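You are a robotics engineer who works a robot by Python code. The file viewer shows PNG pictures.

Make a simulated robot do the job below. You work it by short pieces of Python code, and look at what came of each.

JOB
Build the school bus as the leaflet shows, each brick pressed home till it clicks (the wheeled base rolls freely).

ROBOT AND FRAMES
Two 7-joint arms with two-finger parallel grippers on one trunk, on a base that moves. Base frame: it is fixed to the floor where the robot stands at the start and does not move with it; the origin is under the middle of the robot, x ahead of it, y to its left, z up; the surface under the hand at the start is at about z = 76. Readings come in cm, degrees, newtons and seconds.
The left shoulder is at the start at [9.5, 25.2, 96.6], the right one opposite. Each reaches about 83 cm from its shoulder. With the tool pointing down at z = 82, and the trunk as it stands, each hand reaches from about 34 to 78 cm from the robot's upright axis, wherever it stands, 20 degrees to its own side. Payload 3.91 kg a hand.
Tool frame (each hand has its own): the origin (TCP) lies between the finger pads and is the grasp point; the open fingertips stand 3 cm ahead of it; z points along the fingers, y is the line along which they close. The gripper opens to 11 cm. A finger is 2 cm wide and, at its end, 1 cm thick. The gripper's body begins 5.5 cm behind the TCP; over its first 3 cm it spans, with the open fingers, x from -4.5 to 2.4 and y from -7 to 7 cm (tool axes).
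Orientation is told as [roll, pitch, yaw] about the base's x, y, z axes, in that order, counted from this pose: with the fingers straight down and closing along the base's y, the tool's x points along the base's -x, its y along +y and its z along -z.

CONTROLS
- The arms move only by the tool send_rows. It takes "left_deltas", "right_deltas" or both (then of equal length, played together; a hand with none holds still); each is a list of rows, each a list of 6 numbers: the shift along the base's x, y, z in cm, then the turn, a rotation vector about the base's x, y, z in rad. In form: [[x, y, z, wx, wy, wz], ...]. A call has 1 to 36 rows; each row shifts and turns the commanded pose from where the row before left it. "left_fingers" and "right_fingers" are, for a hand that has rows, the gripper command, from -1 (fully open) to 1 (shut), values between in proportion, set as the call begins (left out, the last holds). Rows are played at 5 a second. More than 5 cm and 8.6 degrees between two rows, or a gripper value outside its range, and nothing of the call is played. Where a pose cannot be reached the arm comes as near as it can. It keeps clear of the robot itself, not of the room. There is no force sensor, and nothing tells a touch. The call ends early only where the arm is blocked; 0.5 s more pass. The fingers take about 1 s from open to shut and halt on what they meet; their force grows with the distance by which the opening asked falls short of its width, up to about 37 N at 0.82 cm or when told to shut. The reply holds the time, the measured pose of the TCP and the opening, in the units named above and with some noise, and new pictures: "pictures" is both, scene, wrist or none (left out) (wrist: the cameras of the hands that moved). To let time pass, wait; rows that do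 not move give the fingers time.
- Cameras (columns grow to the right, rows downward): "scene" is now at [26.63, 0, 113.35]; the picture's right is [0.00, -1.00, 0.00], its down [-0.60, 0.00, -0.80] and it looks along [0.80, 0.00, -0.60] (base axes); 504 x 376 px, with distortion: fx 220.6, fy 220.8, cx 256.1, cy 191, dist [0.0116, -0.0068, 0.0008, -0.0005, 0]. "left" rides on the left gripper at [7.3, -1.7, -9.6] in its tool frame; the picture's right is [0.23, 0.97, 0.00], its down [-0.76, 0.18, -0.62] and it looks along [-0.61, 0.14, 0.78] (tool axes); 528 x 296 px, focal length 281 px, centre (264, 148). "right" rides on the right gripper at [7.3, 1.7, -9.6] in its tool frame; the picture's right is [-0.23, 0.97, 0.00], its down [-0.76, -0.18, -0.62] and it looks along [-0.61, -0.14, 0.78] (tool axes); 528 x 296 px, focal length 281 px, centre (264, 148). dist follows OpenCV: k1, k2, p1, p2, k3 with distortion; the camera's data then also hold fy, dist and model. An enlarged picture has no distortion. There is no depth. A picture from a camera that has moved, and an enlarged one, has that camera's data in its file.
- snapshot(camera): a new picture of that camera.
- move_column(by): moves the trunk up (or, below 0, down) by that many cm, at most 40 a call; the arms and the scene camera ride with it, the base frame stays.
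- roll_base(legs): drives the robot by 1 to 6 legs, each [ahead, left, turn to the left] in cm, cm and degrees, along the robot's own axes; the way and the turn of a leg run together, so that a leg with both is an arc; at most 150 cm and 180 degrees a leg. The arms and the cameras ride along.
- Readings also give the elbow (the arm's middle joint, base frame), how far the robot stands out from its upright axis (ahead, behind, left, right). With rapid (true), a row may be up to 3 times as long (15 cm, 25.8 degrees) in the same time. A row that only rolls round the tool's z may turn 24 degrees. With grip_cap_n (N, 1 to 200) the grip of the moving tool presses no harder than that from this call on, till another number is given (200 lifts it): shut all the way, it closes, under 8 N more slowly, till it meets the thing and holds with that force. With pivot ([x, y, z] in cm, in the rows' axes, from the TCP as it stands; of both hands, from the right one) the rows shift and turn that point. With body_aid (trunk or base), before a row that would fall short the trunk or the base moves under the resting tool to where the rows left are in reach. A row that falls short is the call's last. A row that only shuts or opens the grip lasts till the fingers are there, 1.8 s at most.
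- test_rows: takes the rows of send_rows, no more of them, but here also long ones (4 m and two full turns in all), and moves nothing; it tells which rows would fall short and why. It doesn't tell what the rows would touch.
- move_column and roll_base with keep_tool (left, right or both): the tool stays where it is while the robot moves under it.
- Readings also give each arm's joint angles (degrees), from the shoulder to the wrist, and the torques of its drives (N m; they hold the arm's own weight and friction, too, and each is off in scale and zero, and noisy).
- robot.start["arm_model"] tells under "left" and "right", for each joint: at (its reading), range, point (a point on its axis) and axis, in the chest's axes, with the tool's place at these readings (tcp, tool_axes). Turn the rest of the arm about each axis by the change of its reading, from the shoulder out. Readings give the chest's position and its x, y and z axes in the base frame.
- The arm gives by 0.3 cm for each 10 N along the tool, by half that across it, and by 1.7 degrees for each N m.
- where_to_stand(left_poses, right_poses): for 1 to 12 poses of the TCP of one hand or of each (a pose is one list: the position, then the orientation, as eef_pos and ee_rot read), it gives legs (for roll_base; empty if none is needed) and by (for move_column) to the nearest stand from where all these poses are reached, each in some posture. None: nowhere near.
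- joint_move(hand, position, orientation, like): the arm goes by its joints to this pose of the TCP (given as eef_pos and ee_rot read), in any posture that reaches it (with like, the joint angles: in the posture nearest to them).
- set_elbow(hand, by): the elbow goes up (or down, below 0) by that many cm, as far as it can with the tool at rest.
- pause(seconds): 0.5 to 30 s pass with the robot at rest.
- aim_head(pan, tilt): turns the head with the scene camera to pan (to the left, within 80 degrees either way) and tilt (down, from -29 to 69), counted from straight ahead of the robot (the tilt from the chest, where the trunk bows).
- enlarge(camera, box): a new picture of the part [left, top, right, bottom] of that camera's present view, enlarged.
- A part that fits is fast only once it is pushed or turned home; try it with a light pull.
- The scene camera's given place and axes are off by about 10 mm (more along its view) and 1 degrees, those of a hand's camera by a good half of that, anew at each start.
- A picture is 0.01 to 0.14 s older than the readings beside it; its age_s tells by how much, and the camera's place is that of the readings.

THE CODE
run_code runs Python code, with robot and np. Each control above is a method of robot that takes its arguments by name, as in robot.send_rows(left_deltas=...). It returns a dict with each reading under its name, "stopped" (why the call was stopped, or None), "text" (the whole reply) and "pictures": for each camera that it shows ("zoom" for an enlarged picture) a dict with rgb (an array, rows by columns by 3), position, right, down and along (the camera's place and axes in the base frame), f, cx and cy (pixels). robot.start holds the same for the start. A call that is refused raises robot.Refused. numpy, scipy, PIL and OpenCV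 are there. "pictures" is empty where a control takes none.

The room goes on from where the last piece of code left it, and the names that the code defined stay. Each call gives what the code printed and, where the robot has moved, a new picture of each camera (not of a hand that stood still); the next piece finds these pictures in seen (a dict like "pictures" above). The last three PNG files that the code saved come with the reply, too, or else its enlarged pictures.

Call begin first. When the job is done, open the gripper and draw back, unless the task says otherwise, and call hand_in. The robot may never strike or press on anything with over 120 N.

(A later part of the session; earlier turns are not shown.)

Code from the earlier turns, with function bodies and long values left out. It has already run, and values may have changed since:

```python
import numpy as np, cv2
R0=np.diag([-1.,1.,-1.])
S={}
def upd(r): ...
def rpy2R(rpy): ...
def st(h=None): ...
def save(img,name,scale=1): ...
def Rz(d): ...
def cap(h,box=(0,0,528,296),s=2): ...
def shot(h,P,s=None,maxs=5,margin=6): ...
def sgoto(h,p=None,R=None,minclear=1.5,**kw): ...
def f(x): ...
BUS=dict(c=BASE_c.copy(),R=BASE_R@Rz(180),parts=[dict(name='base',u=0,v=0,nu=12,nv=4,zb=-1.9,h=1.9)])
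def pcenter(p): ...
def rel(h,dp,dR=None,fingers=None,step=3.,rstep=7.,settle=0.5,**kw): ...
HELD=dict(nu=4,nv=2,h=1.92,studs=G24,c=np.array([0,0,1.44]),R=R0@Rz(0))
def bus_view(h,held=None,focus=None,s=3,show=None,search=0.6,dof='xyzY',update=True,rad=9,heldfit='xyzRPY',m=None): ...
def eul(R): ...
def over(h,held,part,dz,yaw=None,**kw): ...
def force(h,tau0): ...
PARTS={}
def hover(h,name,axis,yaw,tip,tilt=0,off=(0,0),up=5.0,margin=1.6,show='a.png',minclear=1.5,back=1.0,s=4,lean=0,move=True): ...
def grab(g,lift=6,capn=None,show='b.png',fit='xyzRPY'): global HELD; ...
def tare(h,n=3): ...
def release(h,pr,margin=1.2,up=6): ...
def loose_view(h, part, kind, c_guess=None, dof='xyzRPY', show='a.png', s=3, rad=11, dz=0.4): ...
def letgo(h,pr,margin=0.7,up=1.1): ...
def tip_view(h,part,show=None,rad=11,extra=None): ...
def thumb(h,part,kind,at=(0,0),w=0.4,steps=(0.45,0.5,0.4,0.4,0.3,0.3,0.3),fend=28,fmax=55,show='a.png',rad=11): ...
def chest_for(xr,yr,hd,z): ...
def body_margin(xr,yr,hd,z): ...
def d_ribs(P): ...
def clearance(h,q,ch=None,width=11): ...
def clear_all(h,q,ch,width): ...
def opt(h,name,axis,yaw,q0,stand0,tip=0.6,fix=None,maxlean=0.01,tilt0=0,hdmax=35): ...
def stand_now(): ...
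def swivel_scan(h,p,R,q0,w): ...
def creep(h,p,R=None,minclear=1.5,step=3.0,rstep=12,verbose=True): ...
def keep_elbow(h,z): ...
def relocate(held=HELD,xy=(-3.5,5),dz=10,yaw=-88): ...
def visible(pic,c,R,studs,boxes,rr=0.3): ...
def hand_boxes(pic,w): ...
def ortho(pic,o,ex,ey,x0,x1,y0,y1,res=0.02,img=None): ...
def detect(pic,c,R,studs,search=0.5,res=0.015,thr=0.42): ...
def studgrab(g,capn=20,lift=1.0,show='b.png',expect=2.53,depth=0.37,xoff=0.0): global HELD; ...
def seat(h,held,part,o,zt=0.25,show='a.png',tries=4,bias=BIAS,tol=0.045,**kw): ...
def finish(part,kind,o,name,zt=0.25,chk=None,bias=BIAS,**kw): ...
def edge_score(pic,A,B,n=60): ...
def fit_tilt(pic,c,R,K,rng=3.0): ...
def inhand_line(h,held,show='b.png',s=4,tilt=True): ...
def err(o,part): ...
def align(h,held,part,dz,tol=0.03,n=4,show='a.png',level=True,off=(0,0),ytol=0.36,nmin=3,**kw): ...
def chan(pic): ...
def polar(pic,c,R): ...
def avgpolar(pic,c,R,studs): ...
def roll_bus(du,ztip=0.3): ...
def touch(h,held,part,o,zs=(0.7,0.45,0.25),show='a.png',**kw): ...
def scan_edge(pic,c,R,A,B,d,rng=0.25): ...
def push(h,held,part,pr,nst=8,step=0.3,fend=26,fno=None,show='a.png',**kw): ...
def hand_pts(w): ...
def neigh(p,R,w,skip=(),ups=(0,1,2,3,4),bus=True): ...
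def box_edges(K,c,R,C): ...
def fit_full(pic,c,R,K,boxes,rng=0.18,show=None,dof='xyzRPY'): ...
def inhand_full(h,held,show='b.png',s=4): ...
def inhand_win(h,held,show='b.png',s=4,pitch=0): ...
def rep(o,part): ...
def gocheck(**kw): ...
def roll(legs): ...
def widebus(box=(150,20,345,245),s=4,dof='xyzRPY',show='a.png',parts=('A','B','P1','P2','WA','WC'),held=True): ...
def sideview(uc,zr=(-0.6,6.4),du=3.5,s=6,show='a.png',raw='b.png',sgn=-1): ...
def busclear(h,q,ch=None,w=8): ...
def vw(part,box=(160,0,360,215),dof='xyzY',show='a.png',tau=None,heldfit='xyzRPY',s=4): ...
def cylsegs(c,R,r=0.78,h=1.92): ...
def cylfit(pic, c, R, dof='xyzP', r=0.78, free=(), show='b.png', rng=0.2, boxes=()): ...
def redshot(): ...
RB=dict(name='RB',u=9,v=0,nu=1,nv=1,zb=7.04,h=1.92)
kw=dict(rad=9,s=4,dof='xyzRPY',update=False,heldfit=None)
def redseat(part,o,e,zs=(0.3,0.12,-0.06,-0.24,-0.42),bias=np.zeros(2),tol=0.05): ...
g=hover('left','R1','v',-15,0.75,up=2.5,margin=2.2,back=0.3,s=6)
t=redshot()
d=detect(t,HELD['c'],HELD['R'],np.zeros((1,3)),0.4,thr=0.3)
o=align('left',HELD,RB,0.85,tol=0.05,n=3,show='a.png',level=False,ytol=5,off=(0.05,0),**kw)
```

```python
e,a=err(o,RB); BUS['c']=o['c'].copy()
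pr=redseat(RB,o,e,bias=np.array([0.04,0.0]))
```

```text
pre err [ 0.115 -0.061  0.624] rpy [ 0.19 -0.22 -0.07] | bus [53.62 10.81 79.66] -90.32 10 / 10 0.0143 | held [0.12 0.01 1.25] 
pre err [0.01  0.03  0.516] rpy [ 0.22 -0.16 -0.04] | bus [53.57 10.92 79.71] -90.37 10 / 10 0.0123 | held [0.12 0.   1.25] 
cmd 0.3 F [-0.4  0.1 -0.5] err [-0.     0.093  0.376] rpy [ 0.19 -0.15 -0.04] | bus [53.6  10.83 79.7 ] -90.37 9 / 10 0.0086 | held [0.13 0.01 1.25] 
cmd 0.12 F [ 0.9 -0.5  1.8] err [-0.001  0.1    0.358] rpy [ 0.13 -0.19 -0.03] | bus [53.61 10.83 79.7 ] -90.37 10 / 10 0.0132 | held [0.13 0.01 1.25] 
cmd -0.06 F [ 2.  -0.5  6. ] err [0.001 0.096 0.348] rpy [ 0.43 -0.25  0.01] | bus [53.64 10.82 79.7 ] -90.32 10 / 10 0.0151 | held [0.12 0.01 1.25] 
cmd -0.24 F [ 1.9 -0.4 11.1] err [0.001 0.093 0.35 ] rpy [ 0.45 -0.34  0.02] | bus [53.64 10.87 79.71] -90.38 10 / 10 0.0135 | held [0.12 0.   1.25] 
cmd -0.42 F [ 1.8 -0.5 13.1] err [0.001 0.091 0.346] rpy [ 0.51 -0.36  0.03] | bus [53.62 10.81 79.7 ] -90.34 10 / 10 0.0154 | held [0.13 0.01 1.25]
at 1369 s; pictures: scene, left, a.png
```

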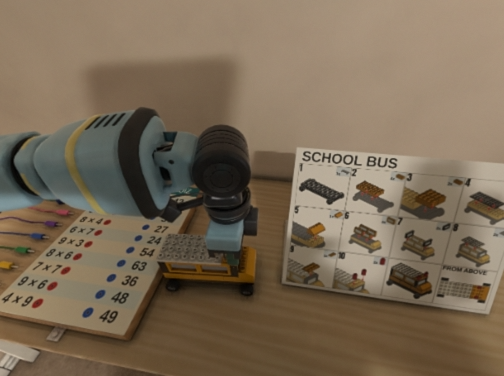

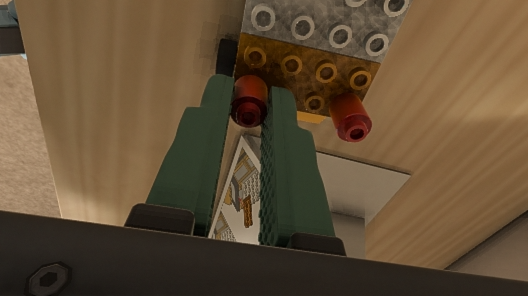

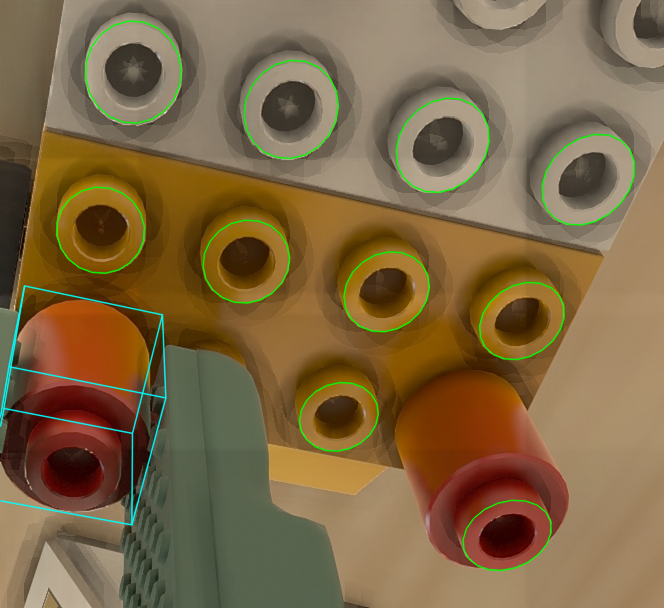

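```python
rel('left',[0,0,0.45-pr['zc']])
HELD['c']=HELD['c']+[0.04,0,-0.075]
tau=tare('left',2); bias=np.array([0.035,0.0]); done=False
o=bus_view('left',HELD,pcenter(RB),show=None,search=0.35,**kw); e,a=rep(o,RB)
for k in range(5):
    d=bias-e[:2]; d=d*(np.abs(d)>0.035)
    rel('left',o['R']@np.r_[d,0]+[0,0,(0.5-e[2])*(abs(0.5-e[2])>0.04)])
    o=bus_view('left',HELD,pcenter(RB),show=None,search=0.35,**kw); print('pre',end=' '); e,a=rep(o,RB)
    if np.abs(e[:2]-bias).max()>0.055: continue
    rel('left',[0,0,0.2-e[2]]); zc=0.2
    o=bus_view('left',HELD,pcenter(RB),show='a.png',search=0.35,**kw); print('F',force('left',tau).round(1),end=' '); e,a=rep(o,RB)
    if e[2]<0.37: done=True; break
    rel('left',[0,0,0.3]); e[2]=0.5
print(done)
```

```text
err [ 0.033 -0.03   0.627] rpy [ 0.21 -0.2   0.05] | bus [53.59 10.93 79.65] -90.43 10 / 10 0.0121 | held [0.17 0.01 1.17] 
pre err [ 0.033 -0.035  0.532] rpy [ 0.12 -0.22  0.03] | bus [53.61 10.97 79.67] -90.4 10 / 10 0.0126 | held [0.17 0.01 1.17] 
F [-1.  1.  3.] err [0.019 0.011 0.31 ] rpy [ 0.23 -0.14  0.06] | bus [53.63 10.92 79.67] -90.41 9 / 10 0.0093 | held [0.17 0.   1.18] 
True
at 1374 s; pictures: scene, a.png
```

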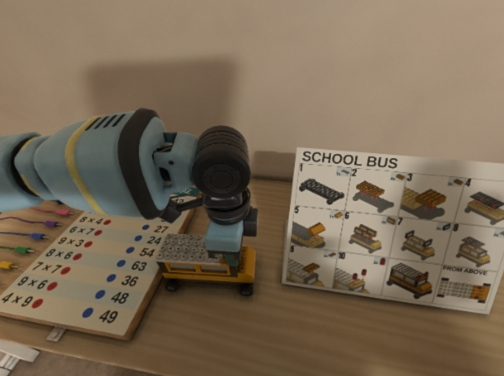

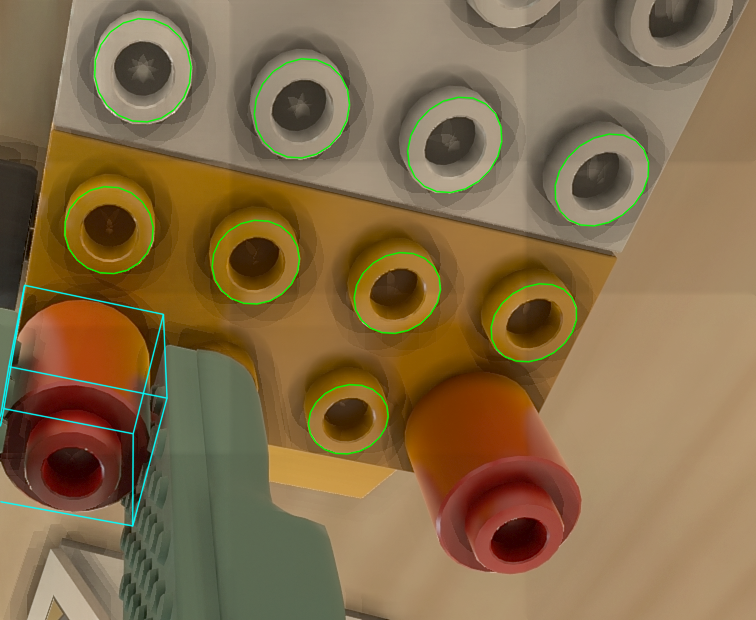

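```python
for z in(0.02,-0.16,-0.32,-0.46):
    rel('left',[0,0,z-zc]); zc=z
    o=bus_view('left',HELD,pcenter(RB),show='a.png',search=0.35,**kw); F=force('left',tau); print('cmd',round(zc,2),'F',F.round(1),end=' '); e,a=rep(o,RB)
    if F[2]>11: break
```

```text
cmd 0.02 F [-0.9  0.1  4.5] err [0.016 0.011 0.144] rpy [ 0.21 -0.22  0.03] | bus [53.54 10.89 79.71] -90.43 10 / 10 0.0146 | held [0.17 0.   1.18] 
cmd -0.16 F [-0.5  0.1  4.6] err [0.017 0.011 0.017] rpy [ 0.16 -0.18  0.03] | bus [53.68 10.89 79.66] -90.42 10 / 10 0.0139 | held [0.16 0.   1.18] 
cmd -0.32 F [-2.8 -0.2  9. ] err [0.018 0.016 0.01 ] rpy [ 0.18 -0.16 -0.01] | bus [53.67 10.84 79.66] -90.39 9 / 10 0.0091 | held [0.16 0.01 1.17] 
cmd -0.46 F [-2.8  0.1 10.2] err [0.019 0.016 0.01 ] rpy [ 0.14 -0.21 -0.02] | bus [53.68 10.89 79.67] -90.38 10 / 10 0.0138 | held [0.16 0.01 1.18]
at 1378 s; pictures: scene, left, a.png
```

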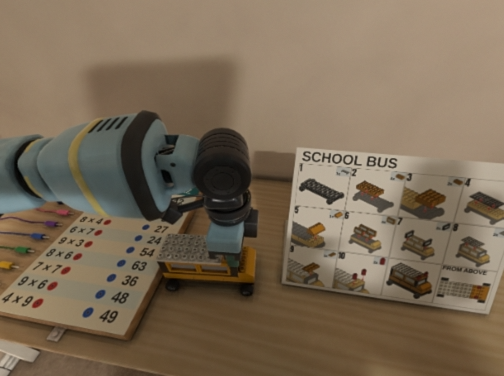

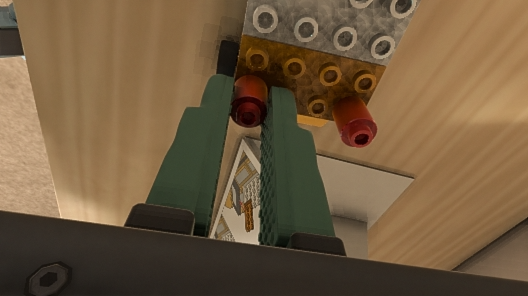

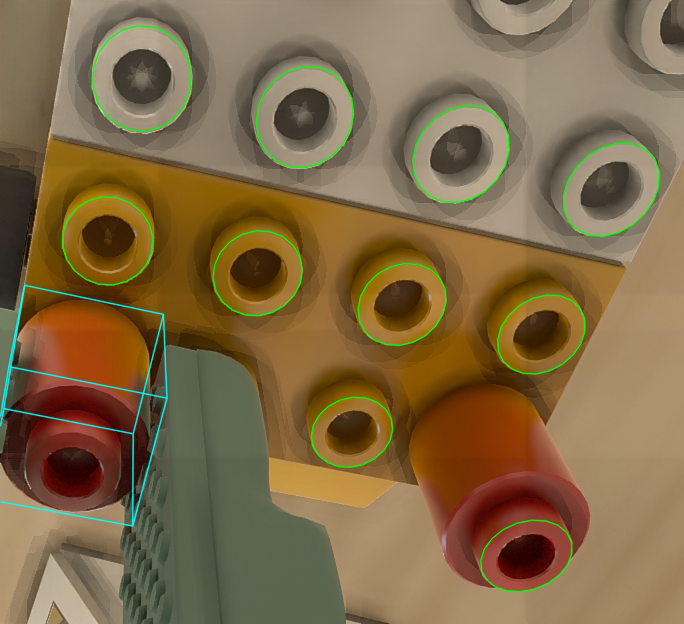

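```python
release('left',dict(zc=zc,e=e,tau=tau),margin=1.0,up=5)
BUS['parts'].append(RB); PARTS['R1']['placed']=True
sgoto('left',[44,6,96],[0,0,-50],fingers=-1,grip_cap_n=200); sgoto('left',[41,8,93],[0,-10,-8])
sgoto('left',[43,8.5,86.5],[0,-22,-8]); upd(robot.pause(seconds=0.5))
print(busclear('left',S['left_joint angles'],None,11))
m=cap('left',(60,60,420,250),3); save(np.asarray(m['rgb'])[::-1,::-1],'a.png')
```

```text
F [-1.   0.1  4.2]
(4.9, 'finger')
at 1386 s; pictures: scene, left, a.png
```

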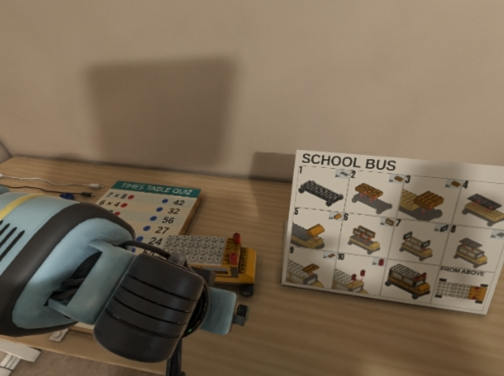

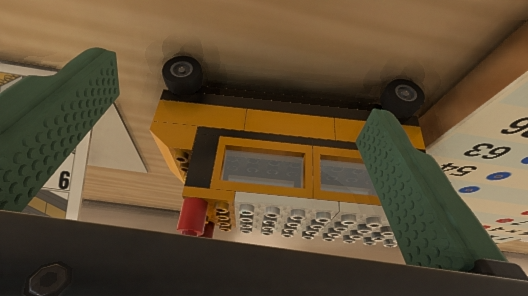

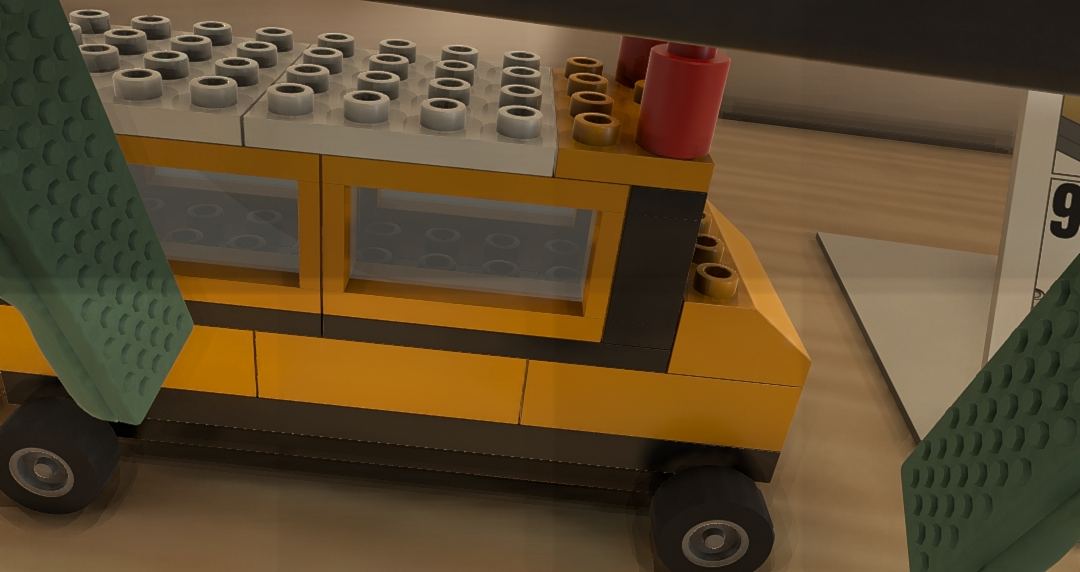

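```python
sgoto('left',[43,4.0,88.5],[0,-25,-8]); upd(robot.pause(seconds=0.5))
P=BUS['c']+np.array([[5.6+a,b,z] for a in(-2,2) for b in(-3.2,3.2) for z in(5.5,9)])@BUS['R'].T
m=shot('left',P,s=6,margin=8); save(np.asarray(m['rgb'])[::-1,::-1],'a.png')
sgoto('left',[43,14,86.5],[0,-22,-8]); upd(robot.pause(seconds=0.5))
m=cap('left',(100,50,400,250),3); save(np.asarray(m['rgb'])[::-1,::-1],'b.png')
```

```text
at 1389 s; pictures: scene, left, a.png, b.png
```

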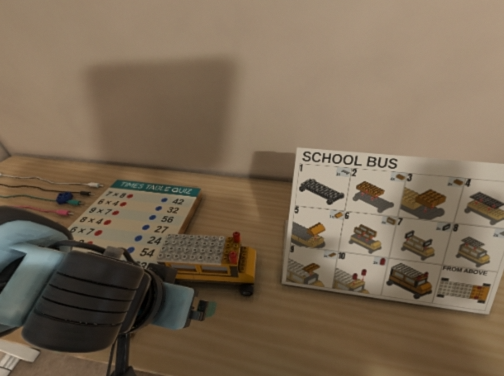

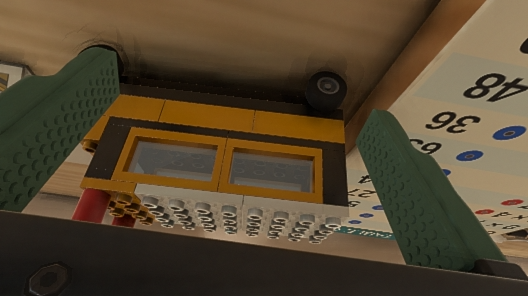

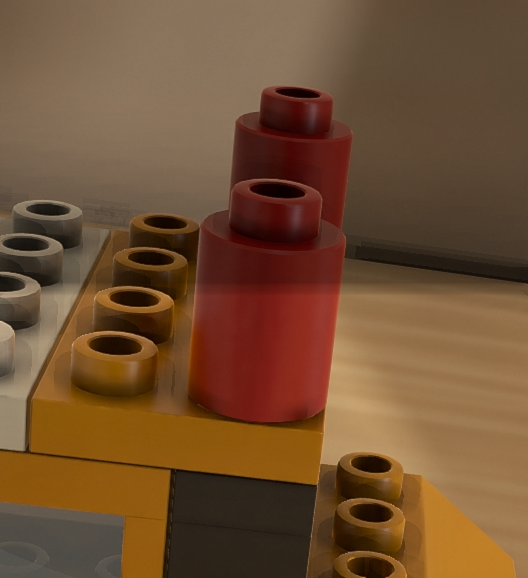

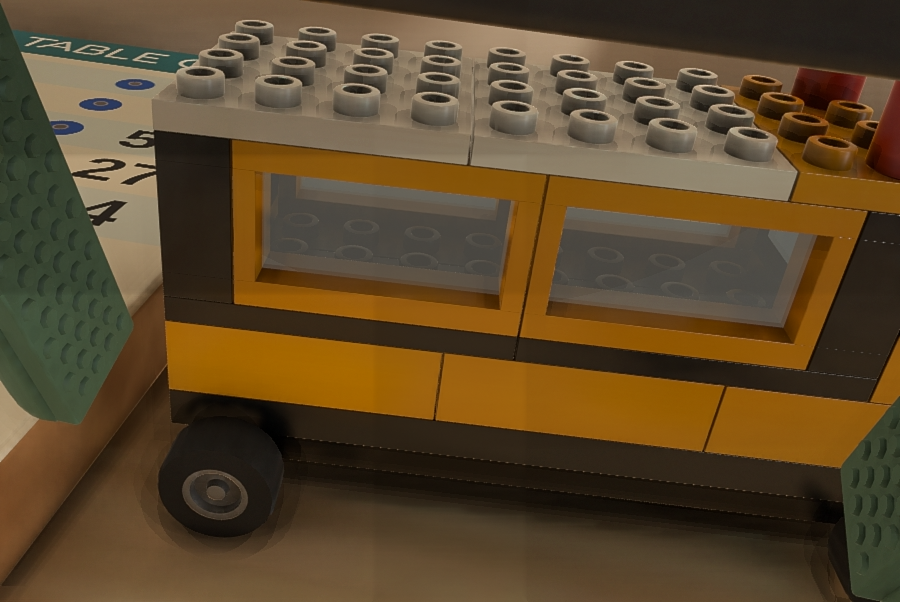

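```python
sgoto('left',[43,14,97],[0,0,-20]); sgoto('left',[55,12,98],[0,0,-90]); sgoto('left',[65.5,9,97],[0,0,-172])
p_=np.array([66,8.5,87.5]); nb=neigh(p_,rpy2R([0,-10,-180]),11.0); print(nb)
if not nb or min(nb.values())>2.5:
    sgoto('left',p_,[0,-10,-180]); upd(robot.pause(seconds=0.5))
    m=cap('left',(60,60,420,250),3); save(np.asarray(m['rgb'])[::-1,::-1],'a.png')
    P=BUS['c']+np.array([[5.6+a,b,z] for a in(-2,2) for b in(-3.2,3.2) for z in(5.5,9)])@BUS['R'].T
    m=shot('left',P,s=6,margin=8); save(np.asarray(m['rgb'])[::-1,::-1],'b.png')
```

```text
{}
at 1397 s; pictures: scene, left, a.png, b.png
```

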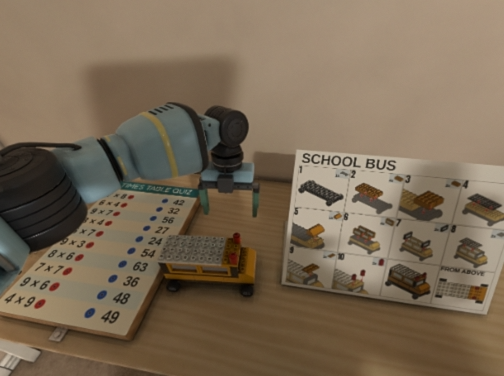

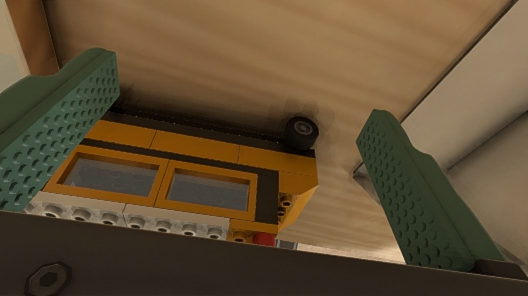

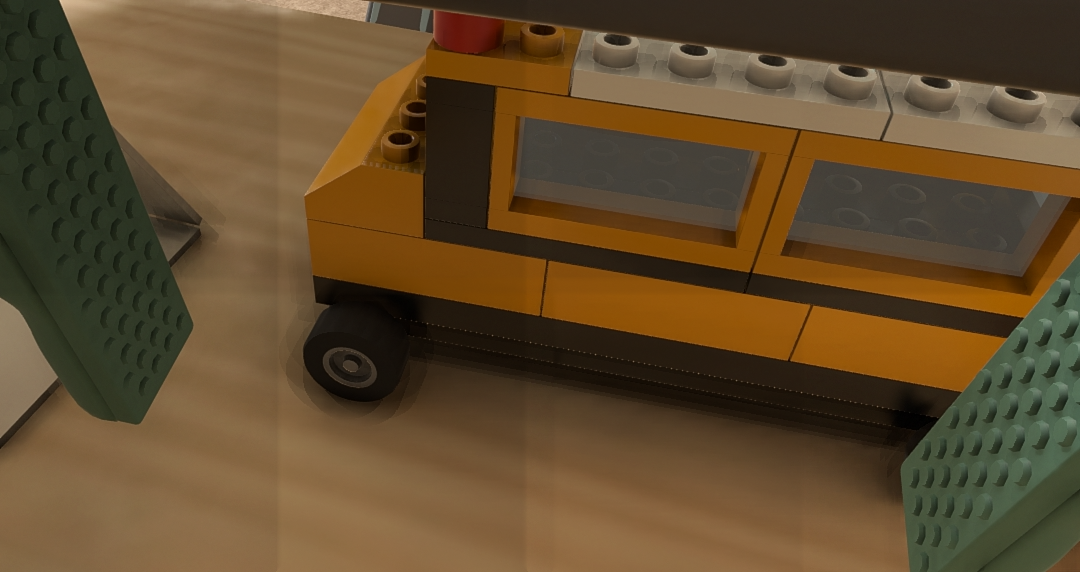

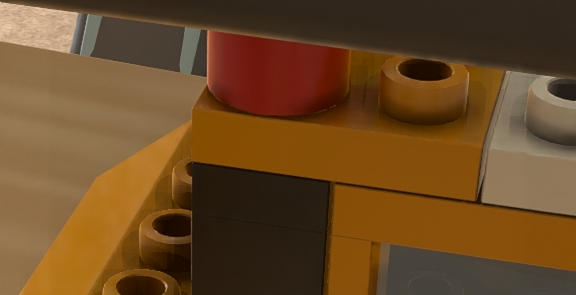

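```python
sgoto('left',[65.5,9,98],[0,0,-172]); sgoto('left',[57,17,98],[0,0,-100])
res=gocheck(show='b.png',names=['WR','WF','YP'])
sgoto('left',[48,30,102],[0,0,-50],fingers=-1); sgoto('left',[36,42,104],[0,0,-20]); upd(robot.pause(seconds=2.0)); st()
r_=upd(robot.aim_head(pan=5,tilt=35))
r_=robot.enlarge(camera='scene',box=[140,225,280,330]); save(r_['pictures']['zoom'],'a.png',2)
```

```text
bus [53.39 11.   79.67] [ 5.000e-02  2.600e-01 -9.015e+01] 40 / 40 0.0075
   WR [-0.    -0.001 -0.   ] -0.05 16 0.0026
   WF [ 0.009  0.002 -0.012] 0.02 16 0.0013
   YP [ 0.006 -0.003 -0.008] -0.04 6 0.0038
left [36.19, 41.85, 103.79] [-0.1, 0.3, -20.3] w 10.96 q [135.8, 94.3, -78.0, 127.8, 107.2, -112.4, 16.4] elb [11.93, 56.66, 110.57]
right [20.99, -46.0, 107.94] [0.1, 0.0, 150.1] w 10.97 q [96.6, 137.9, -37.1, 140.9, -50.8, 97.7, 43.8] elb [-8.73, -50.72, 121.19]
t 1407.4 stopped None
at 1408 s; pictures: scene, left, b.png, a.png
```

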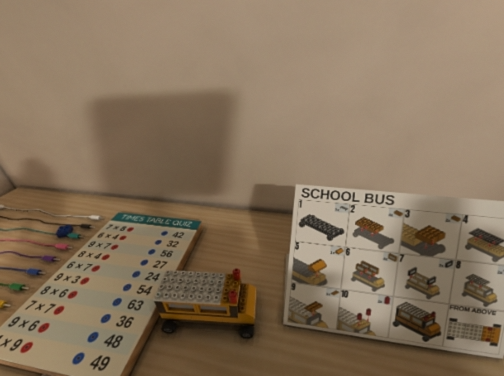

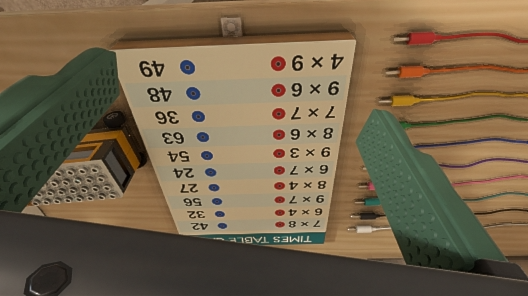

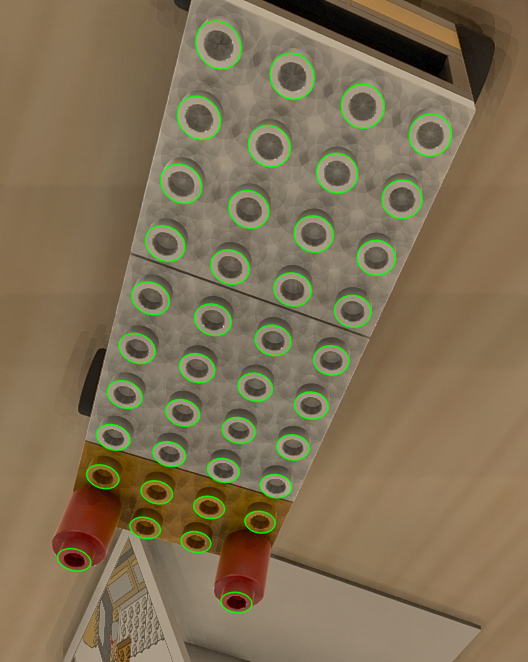

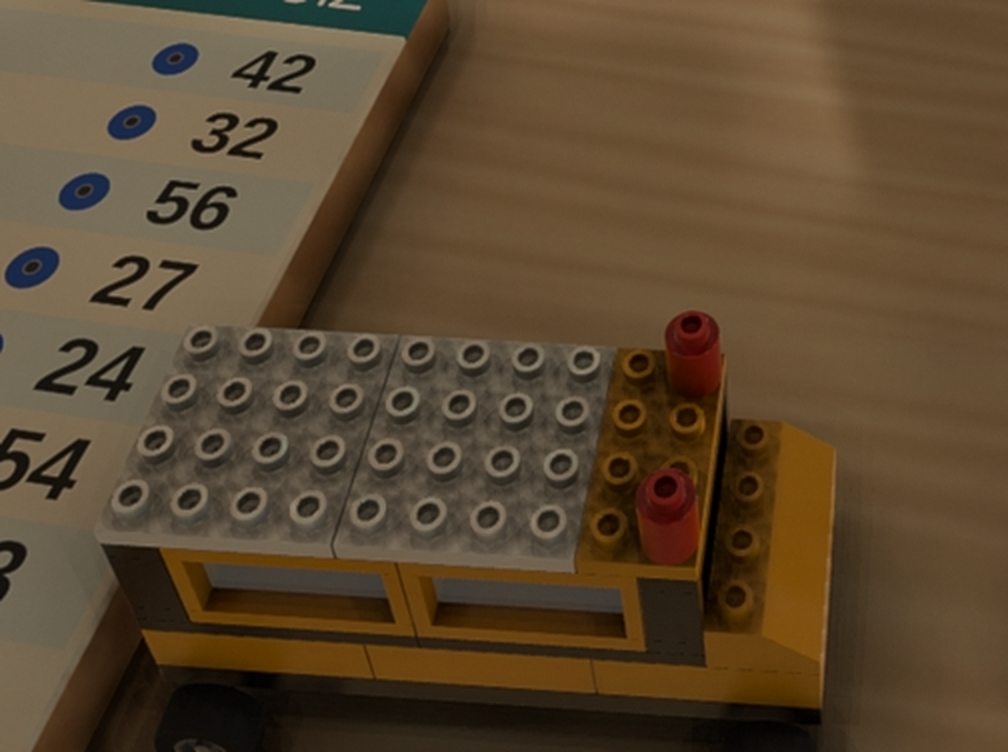

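Request:
hand_in()

```text
Handed in.
```

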